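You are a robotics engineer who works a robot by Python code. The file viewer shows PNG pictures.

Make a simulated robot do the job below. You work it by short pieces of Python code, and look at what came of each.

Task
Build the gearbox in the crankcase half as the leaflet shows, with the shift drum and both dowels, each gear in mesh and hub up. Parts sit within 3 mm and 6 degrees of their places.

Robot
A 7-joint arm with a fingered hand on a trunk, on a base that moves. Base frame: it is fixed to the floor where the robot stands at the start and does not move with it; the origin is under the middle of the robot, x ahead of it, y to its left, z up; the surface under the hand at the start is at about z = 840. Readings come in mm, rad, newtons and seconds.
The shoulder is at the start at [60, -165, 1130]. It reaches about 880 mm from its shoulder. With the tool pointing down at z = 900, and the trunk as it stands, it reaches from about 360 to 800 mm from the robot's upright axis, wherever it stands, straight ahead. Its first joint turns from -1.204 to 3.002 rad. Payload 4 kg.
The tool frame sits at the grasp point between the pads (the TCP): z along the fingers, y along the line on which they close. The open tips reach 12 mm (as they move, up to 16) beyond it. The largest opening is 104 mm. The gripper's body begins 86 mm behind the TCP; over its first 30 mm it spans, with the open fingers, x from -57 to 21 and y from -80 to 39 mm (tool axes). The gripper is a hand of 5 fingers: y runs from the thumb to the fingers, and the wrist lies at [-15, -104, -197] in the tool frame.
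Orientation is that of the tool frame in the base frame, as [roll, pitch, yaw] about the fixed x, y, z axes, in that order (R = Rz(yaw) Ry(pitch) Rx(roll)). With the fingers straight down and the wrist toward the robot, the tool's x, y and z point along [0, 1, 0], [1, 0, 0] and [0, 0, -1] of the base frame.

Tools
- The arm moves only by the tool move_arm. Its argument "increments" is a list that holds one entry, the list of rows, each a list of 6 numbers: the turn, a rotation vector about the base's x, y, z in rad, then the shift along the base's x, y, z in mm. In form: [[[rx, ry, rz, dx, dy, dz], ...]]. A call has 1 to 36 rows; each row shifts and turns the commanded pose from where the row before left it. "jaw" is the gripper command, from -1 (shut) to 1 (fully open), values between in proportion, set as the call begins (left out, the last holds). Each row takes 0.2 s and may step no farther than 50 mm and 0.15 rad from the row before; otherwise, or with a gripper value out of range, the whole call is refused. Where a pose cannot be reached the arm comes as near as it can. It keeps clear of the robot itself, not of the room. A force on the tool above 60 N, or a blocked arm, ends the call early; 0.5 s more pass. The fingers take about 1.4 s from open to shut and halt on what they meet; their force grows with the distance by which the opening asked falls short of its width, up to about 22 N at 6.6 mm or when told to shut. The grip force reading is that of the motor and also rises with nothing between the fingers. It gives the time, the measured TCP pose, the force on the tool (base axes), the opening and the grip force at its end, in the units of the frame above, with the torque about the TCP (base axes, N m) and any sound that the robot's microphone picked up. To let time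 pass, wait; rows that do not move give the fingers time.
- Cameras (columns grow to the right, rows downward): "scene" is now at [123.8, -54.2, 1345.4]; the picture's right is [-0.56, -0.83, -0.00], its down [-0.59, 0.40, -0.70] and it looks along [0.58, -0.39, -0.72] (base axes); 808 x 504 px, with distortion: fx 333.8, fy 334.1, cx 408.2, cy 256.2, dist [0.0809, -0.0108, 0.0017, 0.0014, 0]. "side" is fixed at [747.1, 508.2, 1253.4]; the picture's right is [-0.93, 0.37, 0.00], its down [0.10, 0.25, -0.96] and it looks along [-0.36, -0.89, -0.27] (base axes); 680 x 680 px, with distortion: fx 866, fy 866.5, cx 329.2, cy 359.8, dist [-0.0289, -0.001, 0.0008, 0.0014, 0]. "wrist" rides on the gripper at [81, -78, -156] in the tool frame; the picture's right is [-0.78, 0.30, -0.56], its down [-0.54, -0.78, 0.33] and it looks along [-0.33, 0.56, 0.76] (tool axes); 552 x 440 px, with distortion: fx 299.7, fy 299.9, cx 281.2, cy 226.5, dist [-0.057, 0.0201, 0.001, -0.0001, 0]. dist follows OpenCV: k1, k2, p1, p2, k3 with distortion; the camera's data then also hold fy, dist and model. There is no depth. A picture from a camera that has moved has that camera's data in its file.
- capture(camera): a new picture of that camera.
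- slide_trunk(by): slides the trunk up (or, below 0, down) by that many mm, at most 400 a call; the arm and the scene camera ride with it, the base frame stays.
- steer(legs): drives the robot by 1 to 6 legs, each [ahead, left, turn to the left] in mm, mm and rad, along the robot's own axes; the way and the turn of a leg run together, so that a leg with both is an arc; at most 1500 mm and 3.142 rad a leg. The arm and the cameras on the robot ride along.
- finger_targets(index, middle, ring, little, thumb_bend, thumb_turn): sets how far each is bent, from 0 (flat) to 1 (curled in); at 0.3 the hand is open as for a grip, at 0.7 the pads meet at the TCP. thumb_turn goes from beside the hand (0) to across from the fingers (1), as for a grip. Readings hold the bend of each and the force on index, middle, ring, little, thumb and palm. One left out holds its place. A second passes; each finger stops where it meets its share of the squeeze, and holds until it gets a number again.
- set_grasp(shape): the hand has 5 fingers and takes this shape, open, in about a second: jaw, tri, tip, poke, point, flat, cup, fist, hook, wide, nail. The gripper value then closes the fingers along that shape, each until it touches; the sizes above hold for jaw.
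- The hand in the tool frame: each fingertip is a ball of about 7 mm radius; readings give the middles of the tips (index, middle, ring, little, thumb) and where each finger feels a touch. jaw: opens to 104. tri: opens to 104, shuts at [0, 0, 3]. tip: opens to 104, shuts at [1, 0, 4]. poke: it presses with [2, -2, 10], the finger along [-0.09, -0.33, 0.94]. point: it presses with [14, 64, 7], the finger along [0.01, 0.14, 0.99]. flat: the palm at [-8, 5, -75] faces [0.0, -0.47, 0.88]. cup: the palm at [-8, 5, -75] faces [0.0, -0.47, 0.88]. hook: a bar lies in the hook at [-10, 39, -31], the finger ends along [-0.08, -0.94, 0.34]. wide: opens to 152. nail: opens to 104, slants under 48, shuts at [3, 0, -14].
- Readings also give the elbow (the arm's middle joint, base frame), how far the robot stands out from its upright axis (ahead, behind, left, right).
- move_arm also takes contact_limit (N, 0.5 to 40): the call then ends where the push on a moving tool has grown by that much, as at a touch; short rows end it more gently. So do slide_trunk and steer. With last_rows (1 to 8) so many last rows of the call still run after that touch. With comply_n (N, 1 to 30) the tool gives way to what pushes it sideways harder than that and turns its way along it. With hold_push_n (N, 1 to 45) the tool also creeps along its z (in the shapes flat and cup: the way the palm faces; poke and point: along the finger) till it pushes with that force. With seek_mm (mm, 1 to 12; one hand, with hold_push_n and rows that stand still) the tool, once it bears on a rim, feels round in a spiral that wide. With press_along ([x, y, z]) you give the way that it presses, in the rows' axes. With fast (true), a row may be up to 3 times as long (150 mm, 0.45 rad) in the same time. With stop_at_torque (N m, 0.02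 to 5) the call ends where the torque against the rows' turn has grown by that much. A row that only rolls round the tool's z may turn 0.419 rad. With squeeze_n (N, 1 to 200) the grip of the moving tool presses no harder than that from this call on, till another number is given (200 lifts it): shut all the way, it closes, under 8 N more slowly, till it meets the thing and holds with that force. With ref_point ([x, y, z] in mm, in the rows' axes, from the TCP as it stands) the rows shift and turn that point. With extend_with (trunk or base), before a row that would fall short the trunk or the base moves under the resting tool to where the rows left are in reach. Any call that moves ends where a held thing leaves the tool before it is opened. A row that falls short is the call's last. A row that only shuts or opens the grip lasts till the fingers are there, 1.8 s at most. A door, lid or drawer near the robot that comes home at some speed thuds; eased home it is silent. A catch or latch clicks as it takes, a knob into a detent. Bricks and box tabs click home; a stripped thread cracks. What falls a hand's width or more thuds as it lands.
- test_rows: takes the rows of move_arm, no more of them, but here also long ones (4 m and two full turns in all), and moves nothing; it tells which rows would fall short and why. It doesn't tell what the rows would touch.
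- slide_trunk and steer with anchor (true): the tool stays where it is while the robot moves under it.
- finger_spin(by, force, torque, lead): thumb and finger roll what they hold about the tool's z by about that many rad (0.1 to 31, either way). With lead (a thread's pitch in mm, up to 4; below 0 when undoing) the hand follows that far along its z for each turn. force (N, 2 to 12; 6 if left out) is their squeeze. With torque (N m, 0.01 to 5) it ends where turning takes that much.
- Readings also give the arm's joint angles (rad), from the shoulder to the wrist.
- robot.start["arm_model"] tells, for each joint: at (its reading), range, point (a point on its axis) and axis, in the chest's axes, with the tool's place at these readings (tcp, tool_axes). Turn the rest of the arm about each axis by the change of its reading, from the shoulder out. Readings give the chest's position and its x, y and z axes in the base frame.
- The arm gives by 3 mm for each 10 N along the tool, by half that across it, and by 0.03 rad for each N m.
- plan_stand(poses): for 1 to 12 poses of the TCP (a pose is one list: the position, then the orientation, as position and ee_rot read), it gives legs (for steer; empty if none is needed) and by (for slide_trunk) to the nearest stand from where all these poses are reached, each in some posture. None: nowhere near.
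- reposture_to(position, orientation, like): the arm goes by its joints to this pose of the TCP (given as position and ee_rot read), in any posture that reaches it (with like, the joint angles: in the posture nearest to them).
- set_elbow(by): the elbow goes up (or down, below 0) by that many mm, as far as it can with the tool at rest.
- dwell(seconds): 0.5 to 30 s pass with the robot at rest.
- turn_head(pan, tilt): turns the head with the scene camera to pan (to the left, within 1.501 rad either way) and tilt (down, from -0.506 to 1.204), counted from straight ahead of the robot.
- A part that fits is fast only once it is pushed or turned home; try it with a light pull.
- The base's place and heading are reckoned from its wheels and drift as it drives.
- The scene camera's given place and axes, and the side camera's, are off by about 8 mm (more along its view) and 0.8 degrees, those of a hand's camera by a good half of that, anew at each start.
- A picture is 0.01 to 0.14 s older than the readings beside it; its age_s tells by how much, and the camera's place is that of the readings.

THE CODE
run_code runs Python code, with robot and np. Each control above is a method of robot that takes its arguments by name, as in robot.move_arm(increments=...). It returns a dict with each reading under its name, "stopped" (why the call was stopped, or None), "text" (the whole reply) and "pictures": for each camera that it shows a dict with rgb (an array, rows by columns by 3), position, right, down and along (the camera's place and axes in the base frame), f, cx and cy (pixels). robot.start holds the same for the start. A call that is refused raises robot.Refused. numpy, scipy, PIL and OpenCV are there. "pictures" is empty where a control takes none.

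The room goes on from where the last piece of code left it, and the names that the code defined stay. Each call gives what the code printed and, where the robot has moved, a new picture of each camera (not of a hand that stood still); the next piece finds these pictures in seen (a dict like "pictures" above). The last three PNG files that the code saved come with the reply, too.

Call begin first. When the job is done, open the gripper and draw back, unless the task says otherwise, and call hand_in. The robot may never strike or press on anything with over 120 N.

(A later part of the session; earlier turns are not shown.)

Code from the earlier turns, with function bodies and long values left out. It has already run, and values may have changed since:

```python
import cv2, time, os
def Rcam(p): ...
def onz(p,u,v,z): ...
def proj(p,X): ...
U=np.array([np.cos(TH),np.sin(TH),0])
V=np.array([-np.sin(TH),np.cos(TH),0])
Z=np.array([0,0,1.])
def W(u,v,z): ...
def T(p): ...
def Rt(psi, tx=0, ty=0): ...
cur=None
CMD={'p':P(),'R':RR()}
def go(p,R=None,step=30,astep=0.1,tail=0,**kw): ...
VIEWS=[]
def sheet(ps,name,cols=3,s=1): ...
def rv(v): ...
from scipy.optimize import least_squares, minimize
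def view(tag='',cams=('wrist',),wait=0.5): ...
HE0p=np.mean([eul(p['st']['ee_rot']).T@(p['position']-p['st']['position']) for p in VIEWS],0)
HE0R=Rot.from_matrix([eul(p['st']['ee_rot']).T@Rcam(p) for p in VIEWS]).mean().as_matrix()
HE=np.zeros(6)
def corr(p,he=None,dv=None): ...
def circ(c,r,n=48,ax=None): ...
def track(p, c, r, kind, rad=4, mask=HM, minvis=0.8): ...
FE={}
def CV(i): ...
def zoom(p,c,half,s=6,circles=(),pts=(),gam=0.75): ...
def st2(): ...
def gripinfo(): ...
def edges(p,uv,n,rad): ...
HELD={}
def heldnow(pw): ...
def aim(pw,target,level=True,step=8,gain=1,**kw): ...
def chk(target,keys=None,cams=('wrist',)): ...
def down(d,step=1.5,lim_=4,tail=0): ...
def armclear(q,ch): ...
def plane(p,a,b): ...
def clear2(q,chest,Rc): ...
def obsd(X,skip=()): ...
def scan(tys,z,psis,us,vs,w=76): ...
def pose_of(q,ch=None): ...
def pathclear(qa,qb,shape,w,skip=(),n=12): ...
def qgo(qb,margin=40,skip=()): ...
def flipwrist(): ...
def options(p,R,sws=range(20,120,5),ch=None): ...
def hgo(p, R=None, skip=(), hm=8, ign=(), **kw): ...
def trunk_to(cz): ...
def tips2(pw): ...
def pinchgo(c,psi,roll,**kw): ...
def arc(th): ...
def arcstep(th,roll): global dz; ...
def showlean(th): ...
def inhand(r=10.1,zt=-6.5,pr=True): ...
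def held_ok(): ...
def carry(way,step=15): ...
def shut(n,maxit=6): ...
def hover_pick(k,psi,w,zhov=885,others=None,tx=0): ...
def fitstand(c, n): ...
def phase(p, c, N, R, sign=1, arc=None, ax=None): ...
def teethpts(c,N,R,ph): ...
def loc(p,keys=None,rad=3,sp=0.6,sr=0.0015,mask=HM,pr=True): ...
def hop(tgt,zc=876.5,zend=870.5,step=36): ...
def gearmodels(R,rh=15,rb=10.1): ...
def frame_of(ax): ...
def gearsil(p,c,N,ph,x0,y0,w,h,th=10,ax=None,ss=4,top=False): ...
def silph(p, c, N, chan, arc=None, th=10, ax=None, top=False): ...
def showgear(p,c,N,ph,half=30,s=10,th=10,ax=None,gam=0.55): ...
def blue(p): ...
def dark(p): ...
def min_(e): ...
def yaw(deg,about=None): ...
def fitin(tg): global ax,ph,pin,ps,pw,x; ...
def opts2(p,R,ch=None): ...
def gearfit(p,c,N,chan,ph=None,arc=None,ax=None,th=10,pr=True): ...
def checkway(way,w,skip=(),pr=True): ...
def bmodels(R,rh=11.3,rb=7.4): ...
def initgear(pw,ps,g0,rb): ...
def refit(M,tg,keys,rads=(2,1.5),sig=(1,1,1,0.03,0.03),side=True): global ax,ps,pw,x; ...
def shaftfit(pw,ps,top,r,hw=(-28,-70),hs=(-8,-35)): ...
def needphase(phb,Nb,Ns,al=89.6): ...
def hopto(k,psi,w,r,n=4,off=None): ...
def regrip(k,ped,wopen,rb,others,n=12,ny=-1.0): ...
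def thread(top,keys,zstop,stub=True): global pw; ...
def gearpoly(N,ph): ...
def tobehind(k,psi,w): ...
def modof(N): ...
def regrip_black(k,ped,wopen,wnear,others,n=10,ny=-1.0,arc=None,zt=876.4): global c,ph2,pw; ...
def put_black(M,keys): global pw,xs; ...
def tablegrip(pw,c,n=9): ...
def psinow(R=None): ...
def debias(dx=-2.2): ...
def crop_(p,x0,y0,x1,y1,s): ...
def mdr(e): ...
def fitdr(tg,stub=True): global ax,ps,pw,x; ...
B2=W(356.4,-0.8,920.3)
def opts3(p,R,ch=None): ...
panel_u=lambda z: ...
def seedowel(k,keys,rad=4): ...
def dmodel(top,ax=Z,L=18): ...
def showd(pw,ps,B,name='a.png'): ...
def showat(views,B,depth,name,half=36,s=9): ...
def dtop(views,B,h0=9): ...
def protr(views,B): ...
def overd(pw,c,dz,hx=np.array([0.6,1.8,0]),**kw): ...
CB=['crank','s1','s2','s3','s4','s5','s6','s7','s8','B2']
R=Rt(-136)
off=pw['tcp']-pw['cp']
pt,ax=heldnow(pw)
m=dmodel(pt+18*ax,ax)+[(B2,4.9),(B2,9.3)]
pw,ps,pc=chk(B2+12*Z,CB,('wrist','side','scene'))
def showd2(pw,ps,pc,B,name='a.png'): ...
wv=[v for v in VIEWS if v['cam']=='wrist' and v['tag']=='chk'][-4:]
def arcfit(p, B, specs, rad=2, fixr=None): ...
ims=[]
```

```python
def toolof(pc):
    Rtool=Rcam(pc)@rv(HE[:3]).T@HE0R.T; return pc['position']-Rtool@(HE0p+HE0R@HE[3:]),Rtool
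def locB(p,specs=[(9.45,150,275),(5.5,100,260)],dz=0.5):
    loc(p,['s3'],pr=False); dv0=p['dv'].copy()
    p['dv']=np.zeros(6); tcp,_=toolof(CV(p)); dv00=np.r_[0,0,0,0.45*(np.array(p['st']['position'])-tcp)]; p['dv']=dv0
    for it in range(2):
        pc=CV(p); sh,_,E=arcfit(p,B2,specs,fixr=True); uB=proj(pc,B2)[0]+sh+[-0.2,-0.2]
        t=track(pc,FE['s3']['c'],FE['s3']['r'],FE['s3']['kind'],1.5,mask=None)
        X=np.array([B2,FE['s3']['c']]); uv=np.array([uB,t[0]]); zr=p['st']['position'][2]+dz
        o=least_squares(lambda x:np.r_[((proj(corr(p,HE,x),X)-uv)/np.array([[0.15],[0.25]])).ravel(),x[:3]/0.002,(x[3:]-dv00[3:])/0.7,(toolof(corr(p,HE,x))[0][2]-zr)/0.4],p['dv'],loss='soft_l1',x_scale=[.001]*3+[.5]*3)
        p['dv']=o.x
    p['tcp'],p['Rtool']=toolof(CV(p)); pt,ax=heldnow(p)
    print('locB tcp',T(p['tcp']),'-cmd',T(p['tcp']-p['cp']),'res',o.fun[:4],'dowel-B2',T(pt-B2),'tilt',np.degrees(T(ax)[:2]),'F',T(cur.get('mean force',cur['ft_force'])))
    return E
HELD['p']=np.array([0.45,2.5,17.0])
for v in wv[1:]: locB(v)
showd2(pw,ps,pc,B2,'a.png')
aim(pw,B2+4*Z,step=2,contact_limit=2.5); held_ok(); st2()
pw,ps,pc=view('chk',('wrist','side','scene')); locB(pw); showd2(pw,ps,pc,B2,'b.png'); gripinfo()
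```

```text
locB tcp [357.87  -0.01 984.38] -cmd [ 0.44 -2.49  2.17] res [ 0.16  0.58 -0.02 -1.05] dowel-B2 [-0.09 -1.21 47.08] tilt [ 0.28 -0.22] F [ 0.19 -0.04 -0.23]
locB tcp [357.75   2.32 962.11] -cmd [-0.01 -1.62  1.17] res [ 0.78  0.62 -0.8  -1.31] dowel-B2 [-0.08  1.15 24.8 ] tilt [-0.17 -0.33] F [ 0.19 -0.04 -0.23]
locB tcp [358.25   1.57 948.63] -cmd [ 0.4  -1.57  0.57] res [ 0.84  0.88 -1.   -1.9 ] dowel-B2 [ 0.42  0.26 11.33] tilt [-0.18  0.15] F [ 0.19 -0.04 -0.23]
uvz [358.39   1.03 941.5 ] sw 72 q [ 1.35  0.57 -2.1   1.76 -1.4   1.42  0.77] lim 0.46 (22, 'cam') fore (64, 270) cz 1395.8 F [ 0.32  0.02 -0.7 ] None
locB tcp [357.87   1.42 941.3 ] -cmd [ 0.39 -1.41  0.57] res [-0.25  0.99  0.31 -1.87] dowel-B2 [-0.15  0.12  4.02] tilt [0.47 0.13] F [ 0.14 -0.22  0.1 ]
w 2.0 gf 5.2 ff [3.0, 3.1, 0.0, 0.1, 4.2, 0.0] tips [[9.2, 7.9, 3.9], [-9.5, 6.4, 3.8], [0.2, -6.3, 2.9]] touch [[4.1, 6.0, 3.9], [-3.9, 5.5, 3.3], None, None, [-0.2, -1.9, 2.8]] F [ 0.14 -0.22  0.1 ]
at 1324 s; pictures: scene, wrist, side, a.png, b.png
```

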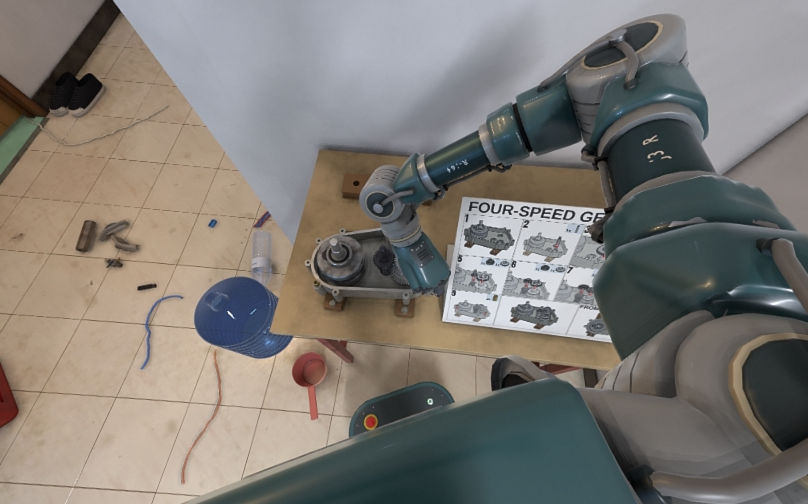

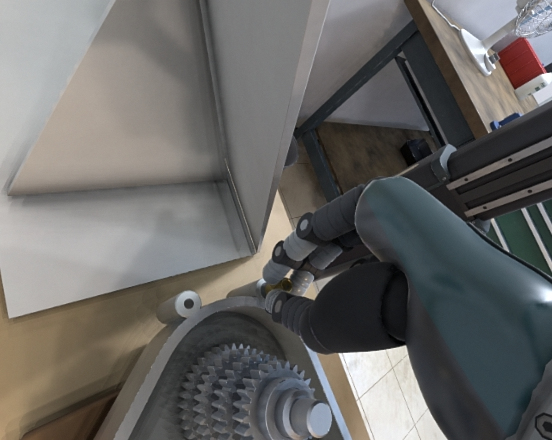

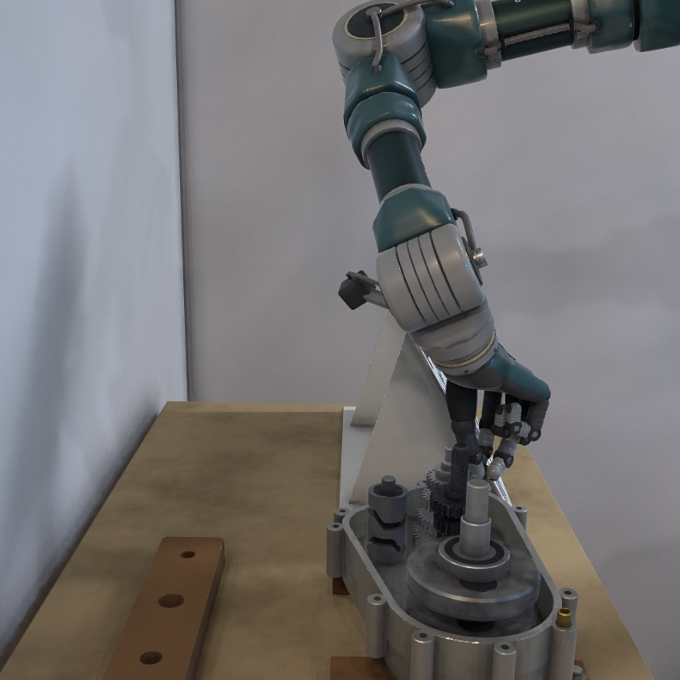

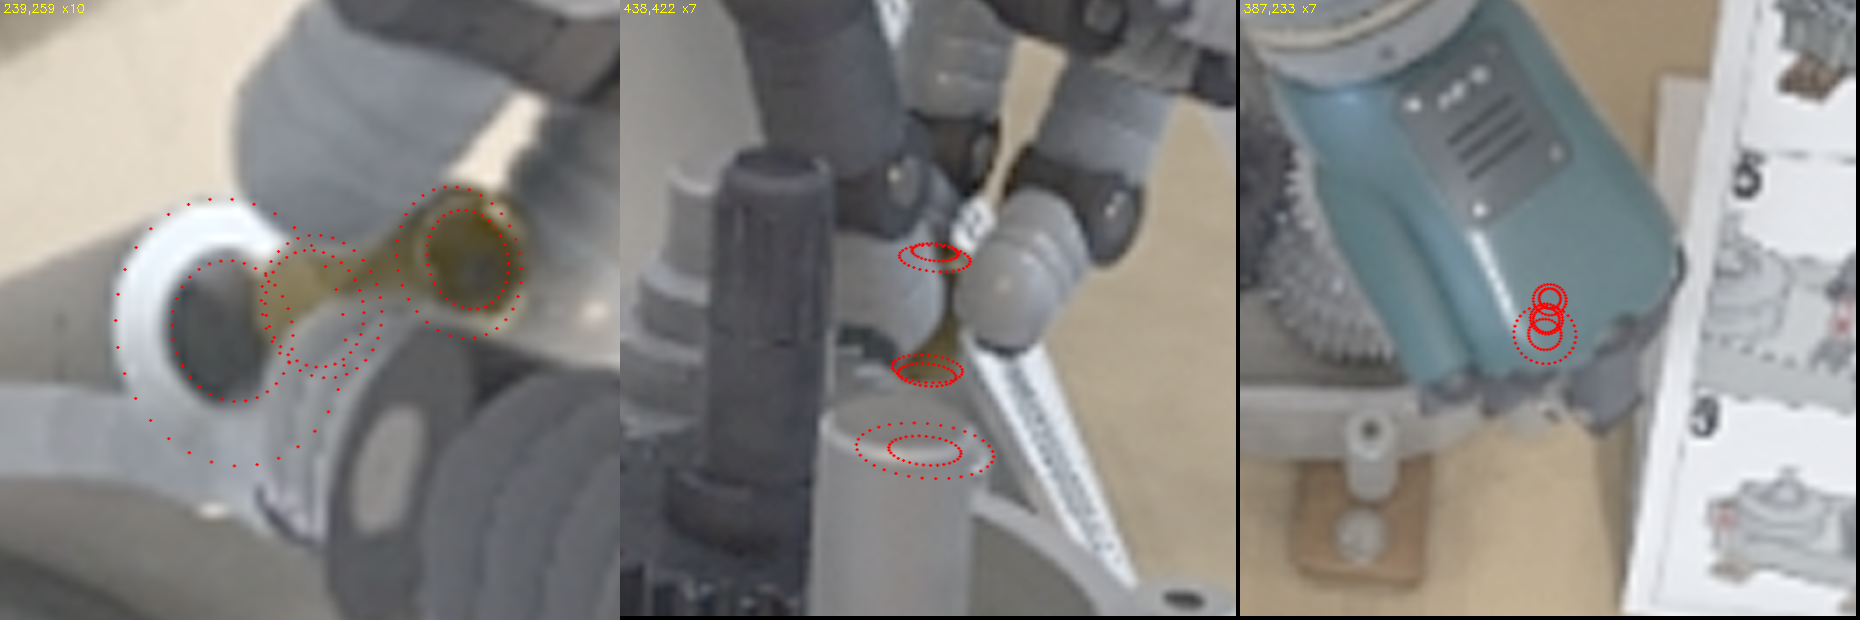

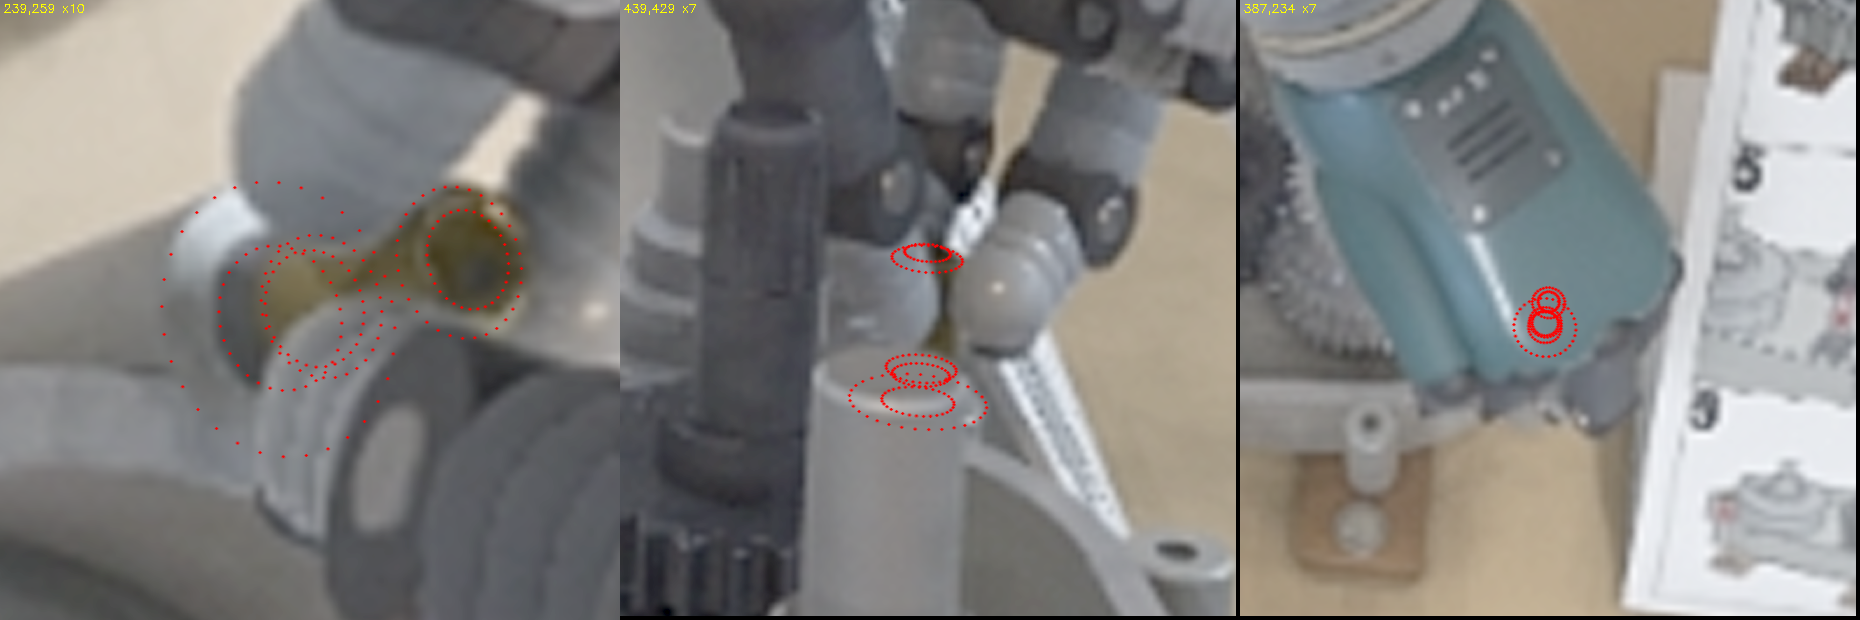

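```python
go(CMD['p']-0.15*U-3*Z,step=1,contact_limit=2.5)
pw,ps,pc=view('chk',('wrist','side','scene')); locB(pw,[(9.45,160,245),(5.5,120,240)]); showd2(pw,ps,pc,B2,'a.png')
pt,ax=heldnow(pw)
if np.linalg.norm(T(pt-B2)[:2]+[0.3,0])<0.8:
    r=down(3.2,step=0.8,lim_=2.5); gripinfo()
    pw,ps,pc=view('chk',('wrist','side','scene')); locB(pw,[(9.45,160,235),(5.5,140,220)]); showd2(pw,ps,pc,B2,'b.png')
```

```text
locB tcp [358.36   0.12 937.67] -cmd [ 1.03 -2.71 -0.06] res [-1.76  0.33 11.99 -0.3 ] dowel-B2 [ 0.35 -1.24  0.39] tilt [0.45 0.29] F [ 0.29  0.28 -0.17]
at 1326 s; pictures: scene, wrist, side, a.png
```

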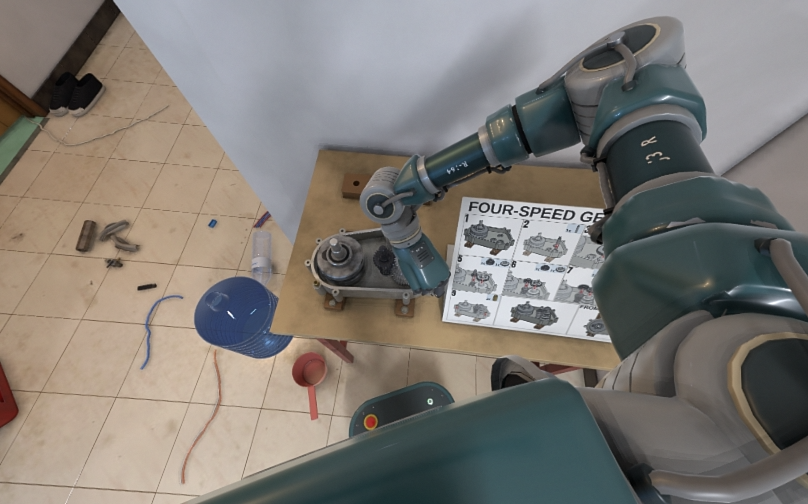

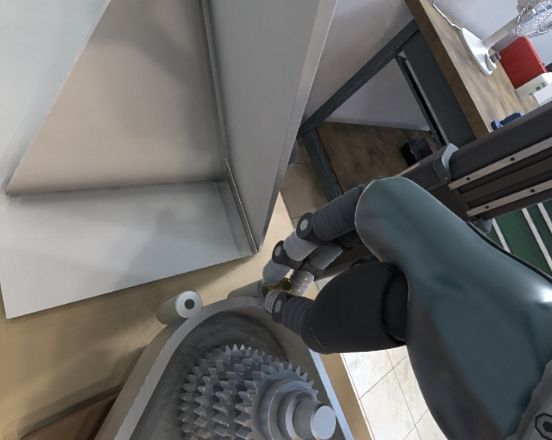

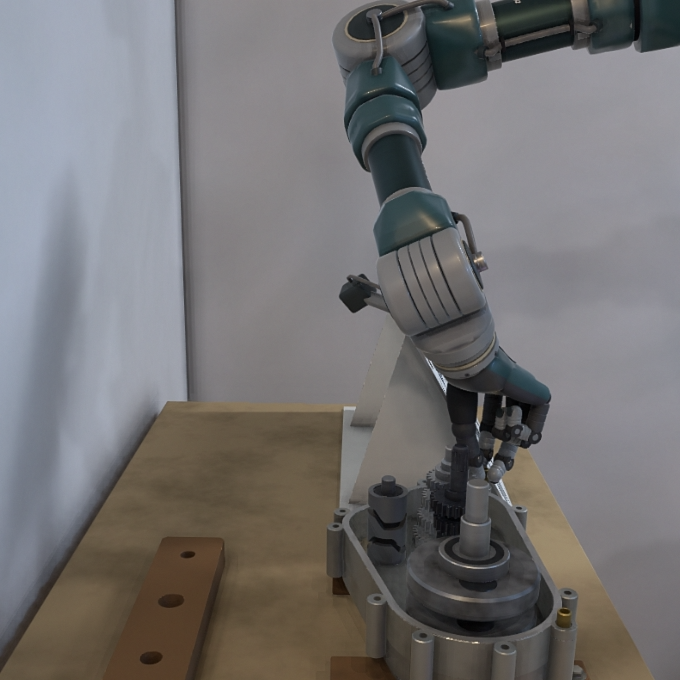

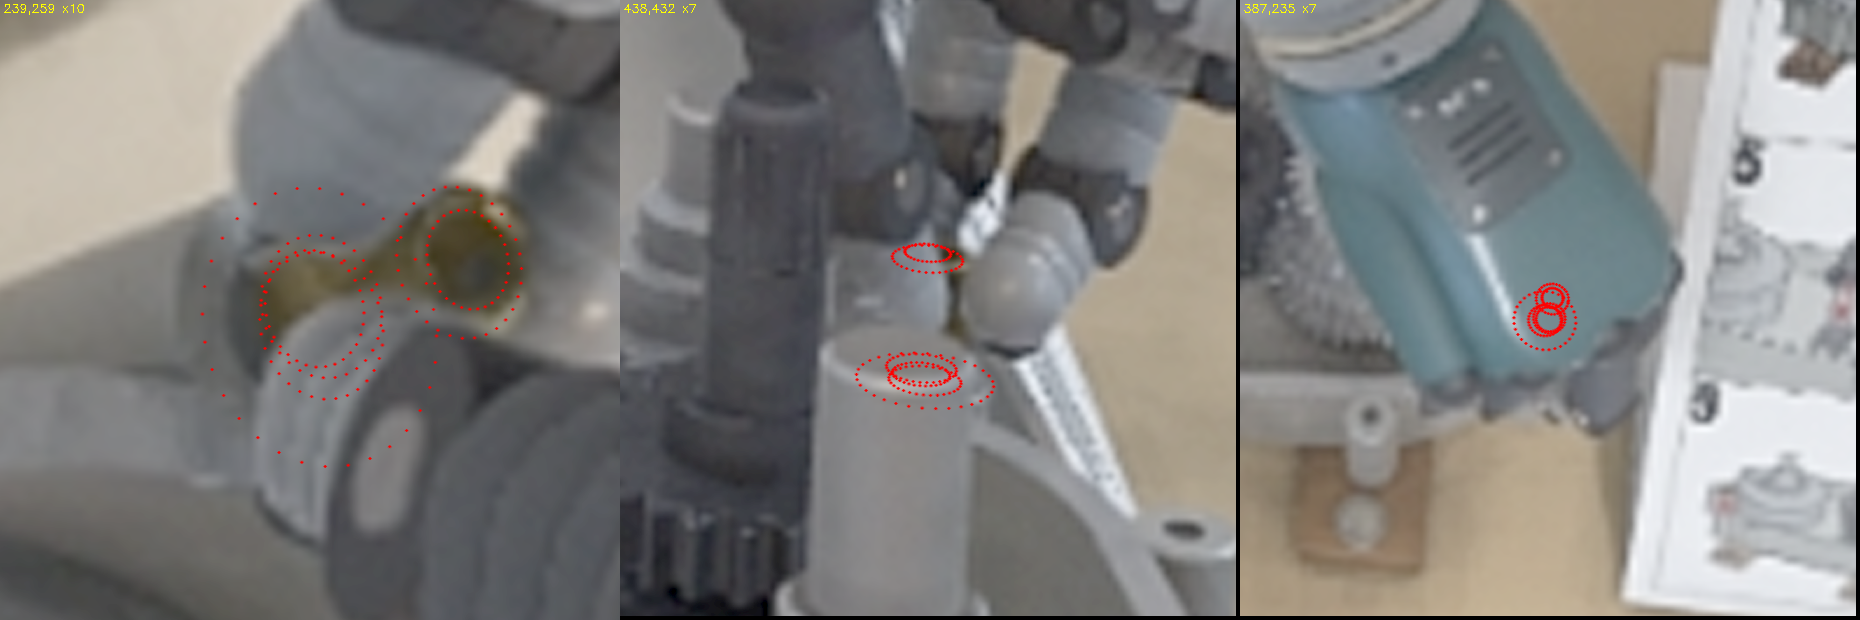

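```python
wv=[v for v in VIEWS if v['cam']=='wrist' and v['tag']=='chk'][-5:]
ref=[]
for v in wv[:4]:
    t=track(CV(v),W(393.6,54.3,982.7),5.6,'disc',4,mask=None); t3=track(CV(v),FE['s3']['c'],FE['s3']['r'],FE['s3']['kind'],2,mask=None)
    print(T(v['tcp']),t and (T(onz(CV(v),*t[0],982.7)),t[1],t[2]),T(onz(CV(v),*t3[0],920.3)))
print(set(f['kind'] for f in FE.values()),FE['tout'])
sheet([zoom(CV(v),W(393.6,54.3,982.7),30,7,circles=[(W(393.6,54.3,982.7),6)]) for v in wv[1:]],'a.png',4)
```

```text
[357.87  -0.01 984.38] (array([394.56,  55.19, 982.7 ]), np.float64(1.2106783934335852), np.float64(3.7924643998770393)) [409.94 -10.7  920.3 ]
[357.75   2.32 962.11] (array([394.41,  54.78, 982.7 ]), np.float64(1.1852224197762875), np.float64(3.8765387309798442)) [409.83 -10.64 920.3 ]
[358.25   1.57 948.63] (array([394.6 ,  54.88, 982.7 ]), np.float64(1.1780407734300928), np.float64(4.372156430359916)) [409.84 -10.56 920.3 ]
[357.87   1.42 941.3 ] (array([394.67,  54.95, 982.7 ]), np.float64(1.1745717641751248), np.float64(4.300071938384544)) [410.02 -10.63 920.3 ]
{'disc', 'hole', 'ridge'} {'c': array([ 634.4 , -126.2 ,  961.94]), 'r': 6.6, 'kind': 'disc'}
at 1326 s; pictures: a.png
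```

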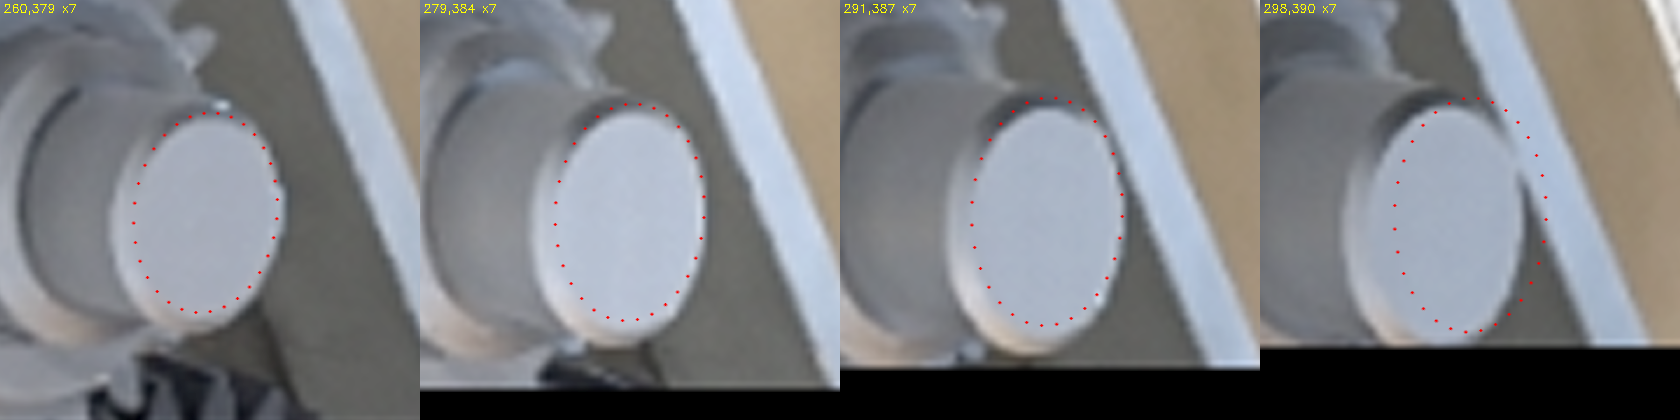

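```python
FE['otop']={'c':W(394.6,54.9,982.7),'r':6.6,'kind':'disc'}
FE['s3b']=dict(FE['s3'],c=W(409.93,-10.6,920.3))
def locC(p):
    loc(p,['s3b','otop'],mask=None,rad=4); pt,ax=heldnow(p); print('   dowel-B2',T(pt-B2),'tilt',np.degrees(T(ax)[:2]),'F',T(p['st'].get('mean force')),'read z',p['st']['position'][2])
for v in wv[2:]: locC(v)
showd2(pw,ps,pc,B2,'a.png')
```

```text
loc n 2 maxres 0.1 tcp [358.37   1.47 948.6 ] -cmd [ 0.52 -1.67  0.55] R [ 0.31 -0.11  0.19]
   dowel-B2 [ 0.54  0.14 11.31] tilt [-0.16  0.22] F [ 0.19 -0.04 -0.23] read z 948.0
loc n 2 maxres 0.02 tcp [357.66   1.35 941.01] -cmd [ 0.18 -1.48  0.29] R [0.24 0.36 0.22]
   dowel-B2 [-0.36  0.04  3.73] tilt [0.49 0.14] F [ 0.14 -0.22  0.1 ] read z 941.3
loc n 0 maxres 0 tcp [357.98  -0.06 937.94] -cmd [ 0.64 -2.89  0.22] R [0.08 0.39 0.3 ]
   dowel-B2 [-0.05 -1.41  0.67] tilt [0.51 0.3 ] F [ 0.29  0.28 -0.17] read z 938.0
at 1326 s; pictures: a.png
```

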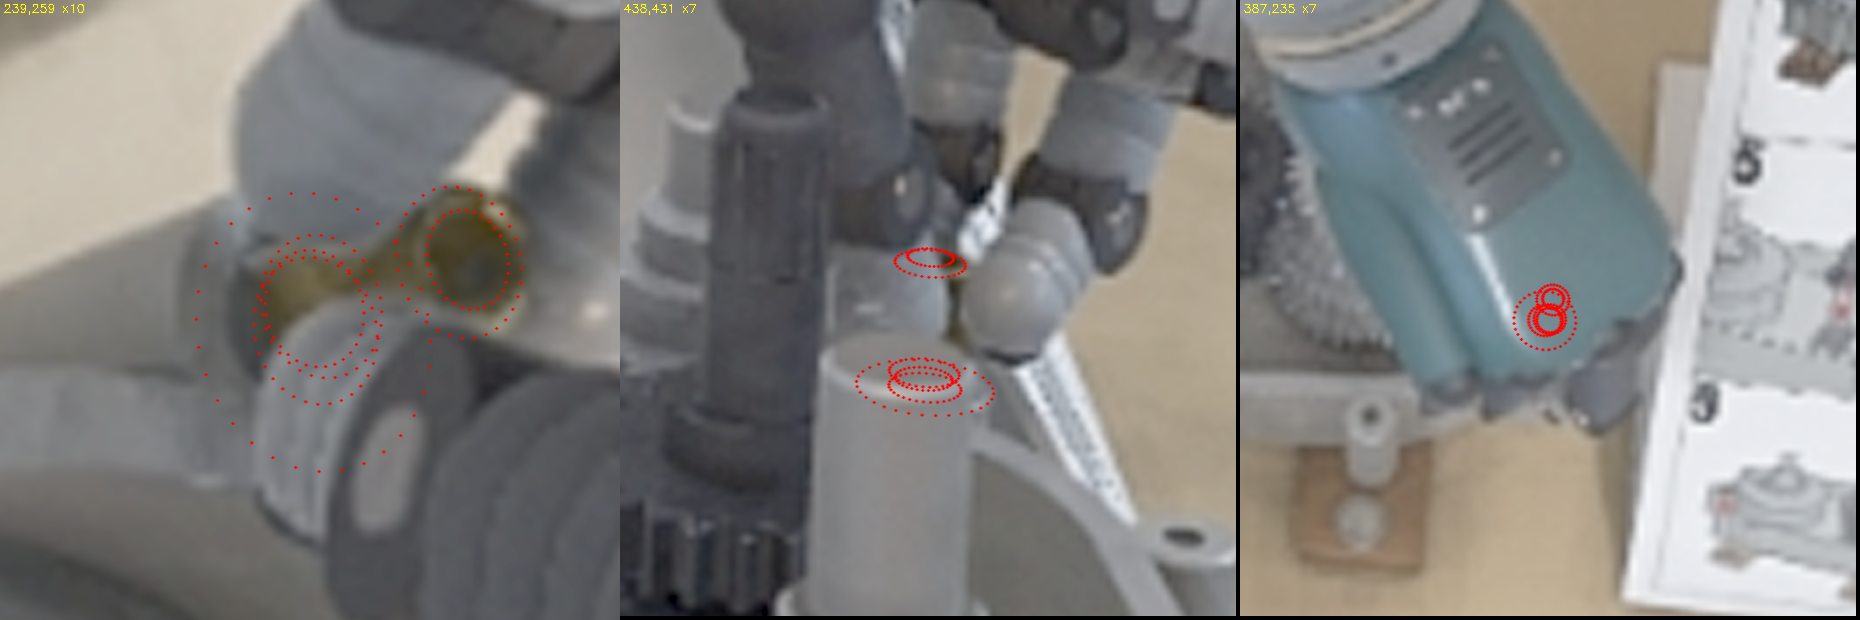

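```python
for k in ('s3b','otop'):
    for rad in (2,4,7):
        print(k,rad,proj(CV(pw),FE[k]['c'])[0],track(CV(pw),FE[k]['c'],FE[k]['r'],FE[k]['kind'],rad,mask=None))
sheet([zoom(CV(v),FE[k]['c'],24,9,circles=[(FE[k]['c'],FE[k]['r'])]) for v in wv[3:] for k in ('s3b','otop')],'a.png',4)
```

```text
s3b 2 [191.47 304.64] (array([189.09, 303.69]), np.float64(1.1234815988462825), np.float64(6.0954349865363655))
s3b 4 [191.47 304.64] (array([189.09, 303.68]), np.float64(1.1239537014300762), np.float64(6.095440868356491))
s3b 7 [191.47 304.64] (array([189.09, 303.68]), np.float64(1.1239537014300762), np.float64(6.095440868356491))
otop 2 [326.37 423.99] None
otop 4 [326.37 423.99] None
otop 7 [326.37 423.99] None
at 1326 s; pictures: a.png
```

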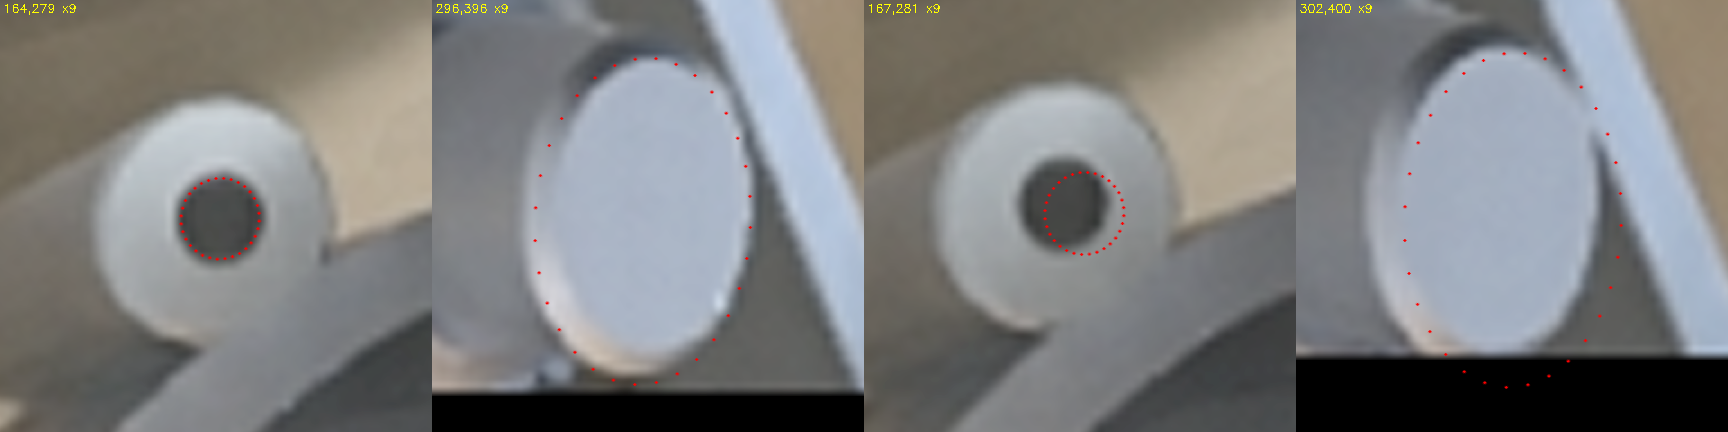

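```python
FE['s3b']['r']=FE['s3']['r']*1.11
def locC(p):
    p['dv']=np.zeros(6); tcp,_=toolof(CV(p)); dv0=np.r_[0,0,0,0.45*(np.array(p['st']['position'])-tcp)]; p['dv']=dv0.copy()
    for it in range(2):
        pc=CV(p); use={}
        for k in ('s3b','otop'):
            t=track(pc,FE[k]['c'],FE[k]['r'],FE[k]['kind'],4 if it==0 else 1.5,mask=None,minvis=0.5)
            if t and t[2]>1.3 and abs(t[1]-1)<0.1: use[k]=t[0]
        X=np.array([FE[k]['c'] for k in use]); uv=np.array(list(use.values())); sg=np.array([[0.15 if k=='s3b' else 0.3] for k in use]); zr=p['st']['position'][2]+0.3
        o=least_squares(lambda x:np.r_[((proj(corr(p,HE,x),X)-uv)/sg).ravel(),x[:3]/0.002,(x[3:]-dv0[3:])/0.8,(toolof(corr(p,HE,x))[0][2]-zr)/0.6],p['dv'],loss='soft_l1',x_scale=[.001]*3+[.5]*3)
        p['dv']=o.x
    p['tcp'],p['Rtool']=toolof(CV(p)); pt,ax=heldnow(p)
    print(list(use),o.fun[:2*len(use)],'tcp',T(p['tcp']),'-cmd',T(p['tcp']-p['cp']),'dowel-B2',T(pt-B2),'tilt',np.degrees(T(ax)[:2]),'F',T(p['st'].get('mean force')),'read z',p['st']['position'][2])
for v in wv[2:]: locC(v)
showd2(pw,ps,pc,B2,'a.png')
```

```text
['s3b', 'otop'] [ 0.23 -0.36 -0.21  0.73] tcp [358.32   1.43 948.54] -cmd [ 0.47 -1.7   0.49] dowel-B2 [ 0.49  0.1  11.25] tilt [-0.16  0.22] F [ 0.19 -0.04 -0.23] read z 948.0
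['s3b', 'otop'] [ 0.12  0.   -0.17  0.08] tcp [357.72   1.35 941.14] -cmd [ 0.23 -1.48  0.42] dowel-B2 [-0.31  0.04  3.86] tilt [0.51 0.14] F [ 0.14 -0.22  0.1 ] read z 941.3
['s3b', 'otop'] [-0.05  0.36  0.17 -0.5 ] tcp [356.87   0.79 938.09] -cmd [-0.47 -2.03  0.36] dowel-B2 [-1.16 -0.53  0.81] tilt [0.53 0.2 ] F [ 0.29  0.28 -0.17] read z 938.0
at 1326 s; pictures: a.png
```

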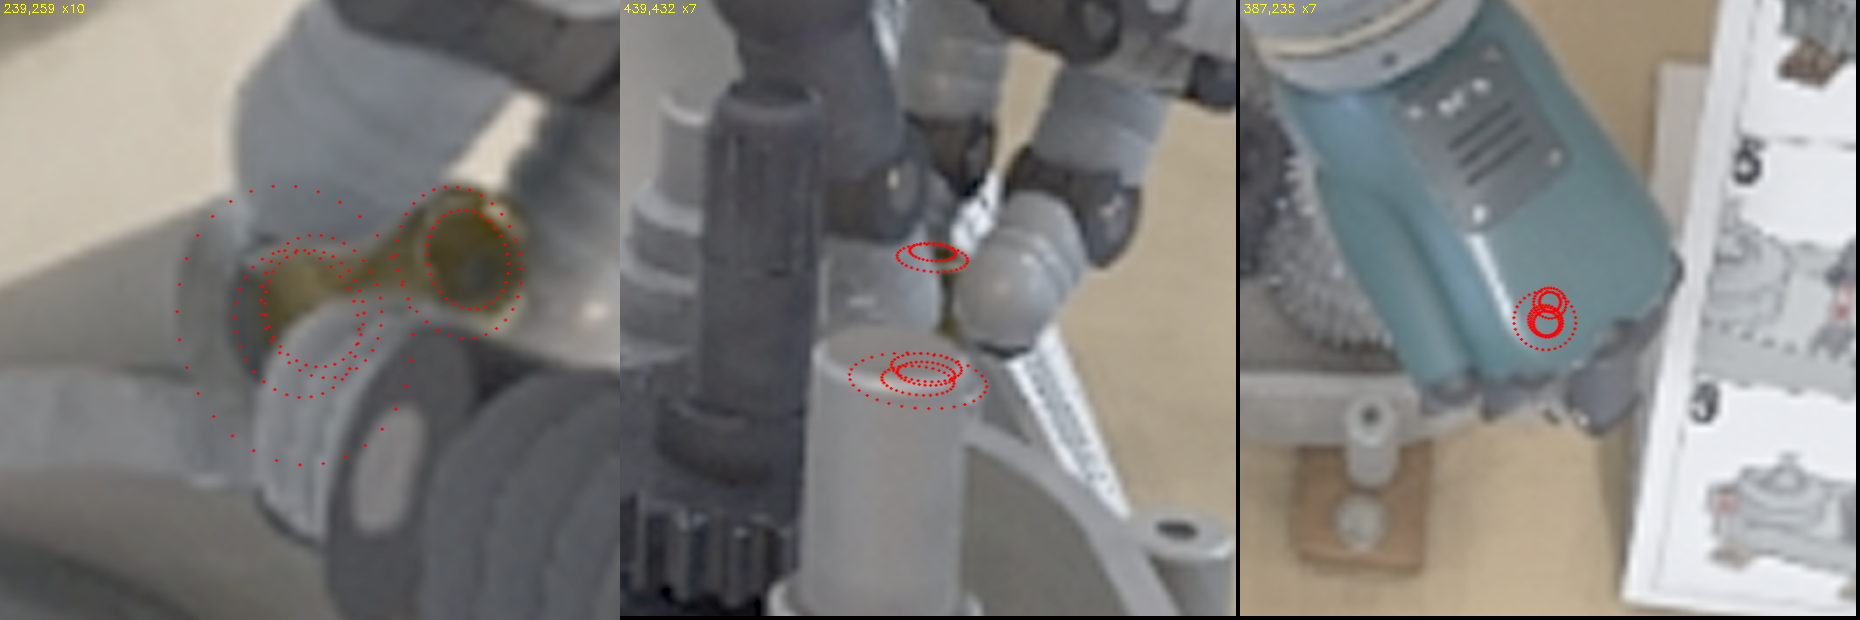

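```python
go(CMD['p']+0.8*U+0.5*V,step=1,contact_limit=2.5)
pw,ps,pc=view('chk',('wrist','side','scene')); locC(pw); showd2(pw,ps,pc,B2,'a.png')
pt,ax=heldnow(pw)
if np.linalg.norm(T(pt-B2)[:2]+[0.3,0])<0.55:
    r=down(2.5,step=0.8,lim_=2.5); gripinfo()
    pw,ps,pc=view('chk',('wrist','side','scene')); locC(pw); showd2(pw,ps,pc,B2,'b.png')
```

```text
['s3b', 'otop'] [-0.19  0.07  0.32 -0.24] tcp [357.29   1.54 937.38] -cmd [-0.84 -1.79 -0.35] dowel-B2 [-0.68  0.24  0.09] tilt [0.33 0.14] F [ 0.17  0.31 -0.42] read z 937.0
down: z 935.7 moved 2.0 F [-0.36 -0.14  1.  ] Tq [ 0.01 -0.01  0.02] 
w 2.0 gf 5.0 ff [3.0, 3.3, 0.1, 0.0, 4.2, 0.1] tips [[9.2, 7.9, 3.9], [-9.5, 6.4, 3.8], [0.2, -6.3, 2.9]] touch [[4.4, 6.7, 4.3], [-3.7, 4.9, 3.1], None, None, [0.1, -1.3, 3.0]] F [-0.36 -0.14  1.  ]
['s3b', 'otop'] [-0.07  0.1   0.25 -0.18] tcp [358.7    1.98 936.35] -cmd [ 0.56 -1.35  1.12] dowel-B2 [ 0.7   0.68 -0.93] tilt [0.42 0.12] F [-0.52 -0.26  0.3 ] read z 935.7
at 1329 s; pictures: scene, wrist, side, a.png, b.png
```

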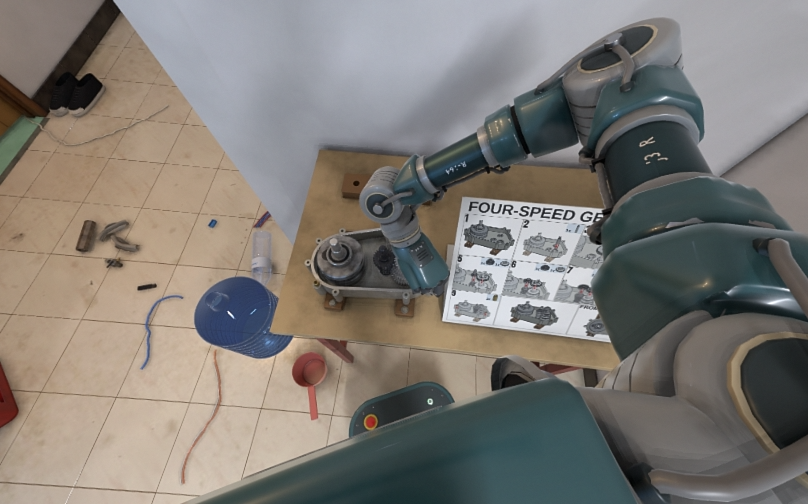

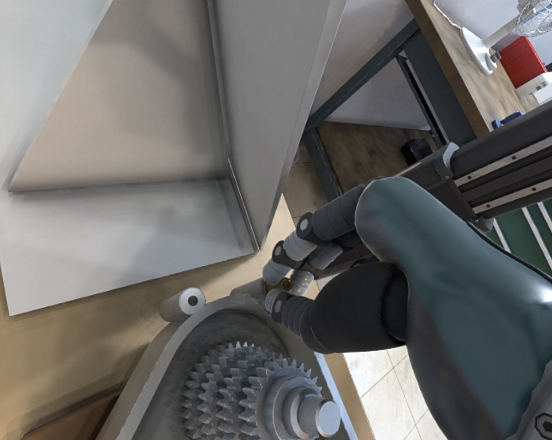

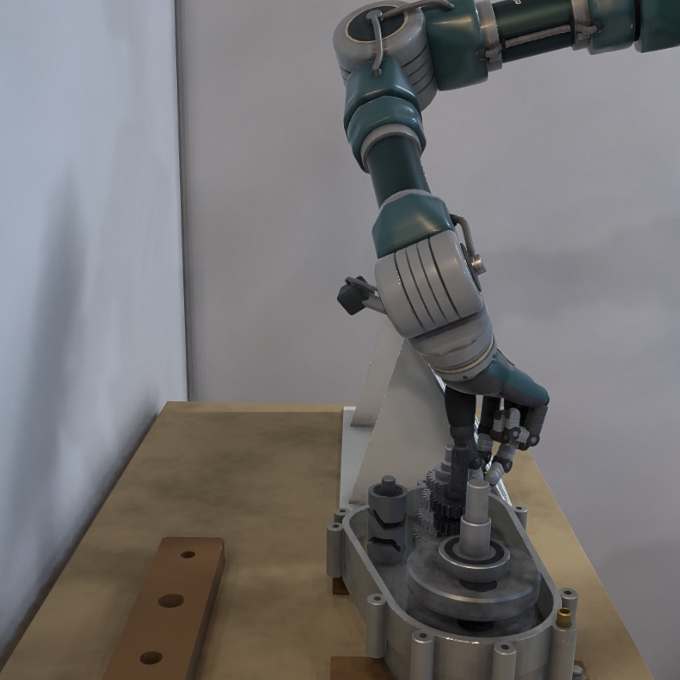

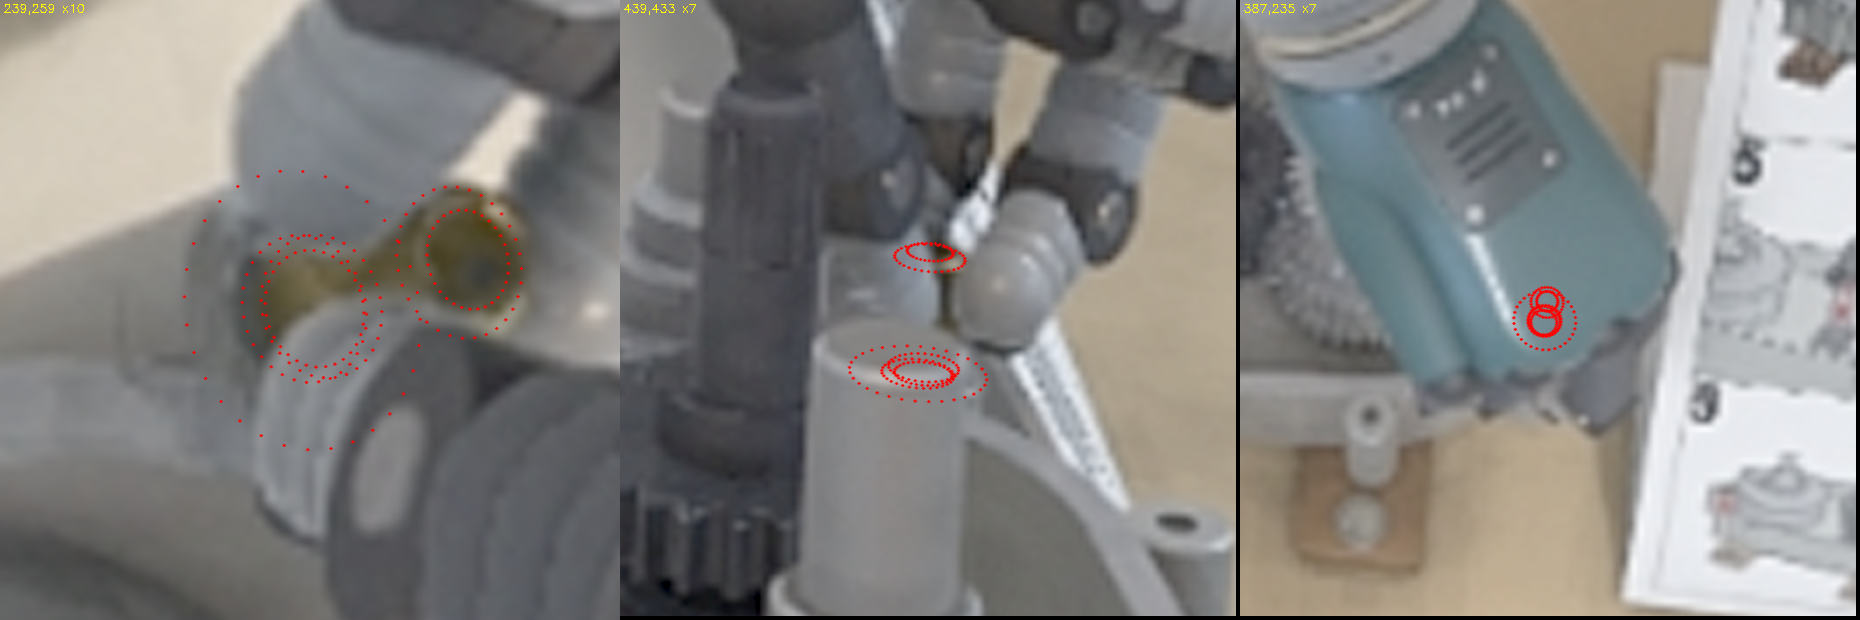

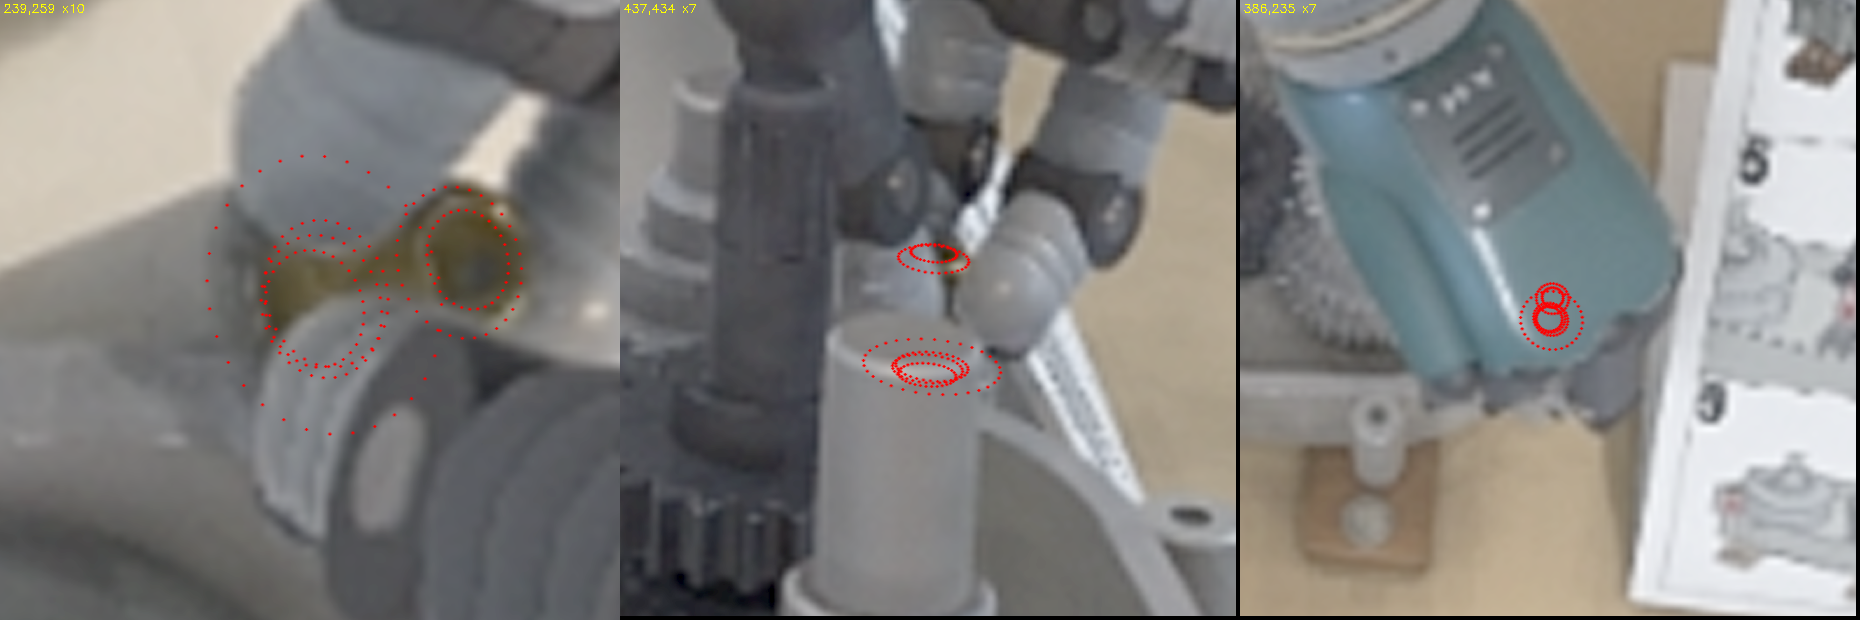

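```python
go(CMD['p']-0.6*U-0.55*V-0.3*Z,step=1,contact_limit=2.5)
pw,ps,pc=view('chk',('wrist','side','scene')); locC(pw); showd2(pw,ps,pc,B2,'a.png')
pt,ax=heldnow(pw)
if np.linalg.norm(T(pt-B2)[:2]+[0.2,0])<0.7:
    r=down(1.5,step=0.8,lim_=2.5); gripinfo()
    pw,ps,pc=view('chk',('wrist','side','scene')); locC(pw); showd2(pw,ps,pc,B2,'b.png')
```

```text
['s3b', 'otop'] [-0.2   0.27  0.36 -0.38] tcp [358.02   1.24 934.85] -cmd [ 0.49 -1.54 -0.08] dowel-B2 [ 0.02 -0.05 -2.44] tilt [0.42 0.08] F [ 0.08 -0.32  0.23] read z 934.7
down: z 933.0 moved 1.9 F [ 1.03 -0.19  0.3 ] Tq [ 0.01 -0.01  0.  ] 
w 2.0 gf 4.5 ff [3.3, 2.8, 0.0, 0.0, 4.3, 0.1] tips [[9.2, 7.9, 3.9], [-9.5, 6.4, 3.8], [0.2, -6.3, 2.9]] touch [[4.1, 5.8, 3.5], [-3.5, 5.4, 2.8], None, None, [0.2, -1.4, 3.6]] F [ 1.03 -0.19  0.3 ]
['s3b', 'otop'] [-0.03  0.07  0.15 -0.08] tcp [357.28   1.43 933.38] -cmd [-0.25 -1.35 -0.05] dowel-B2 [-0.7   0.11 -3.9 ] tilt [0.37 0.15] F [ 0.28 -0.54  0.13] read z 933.0
at 1332 s; pictures: scene, wrist, side, a.png, b.png
```

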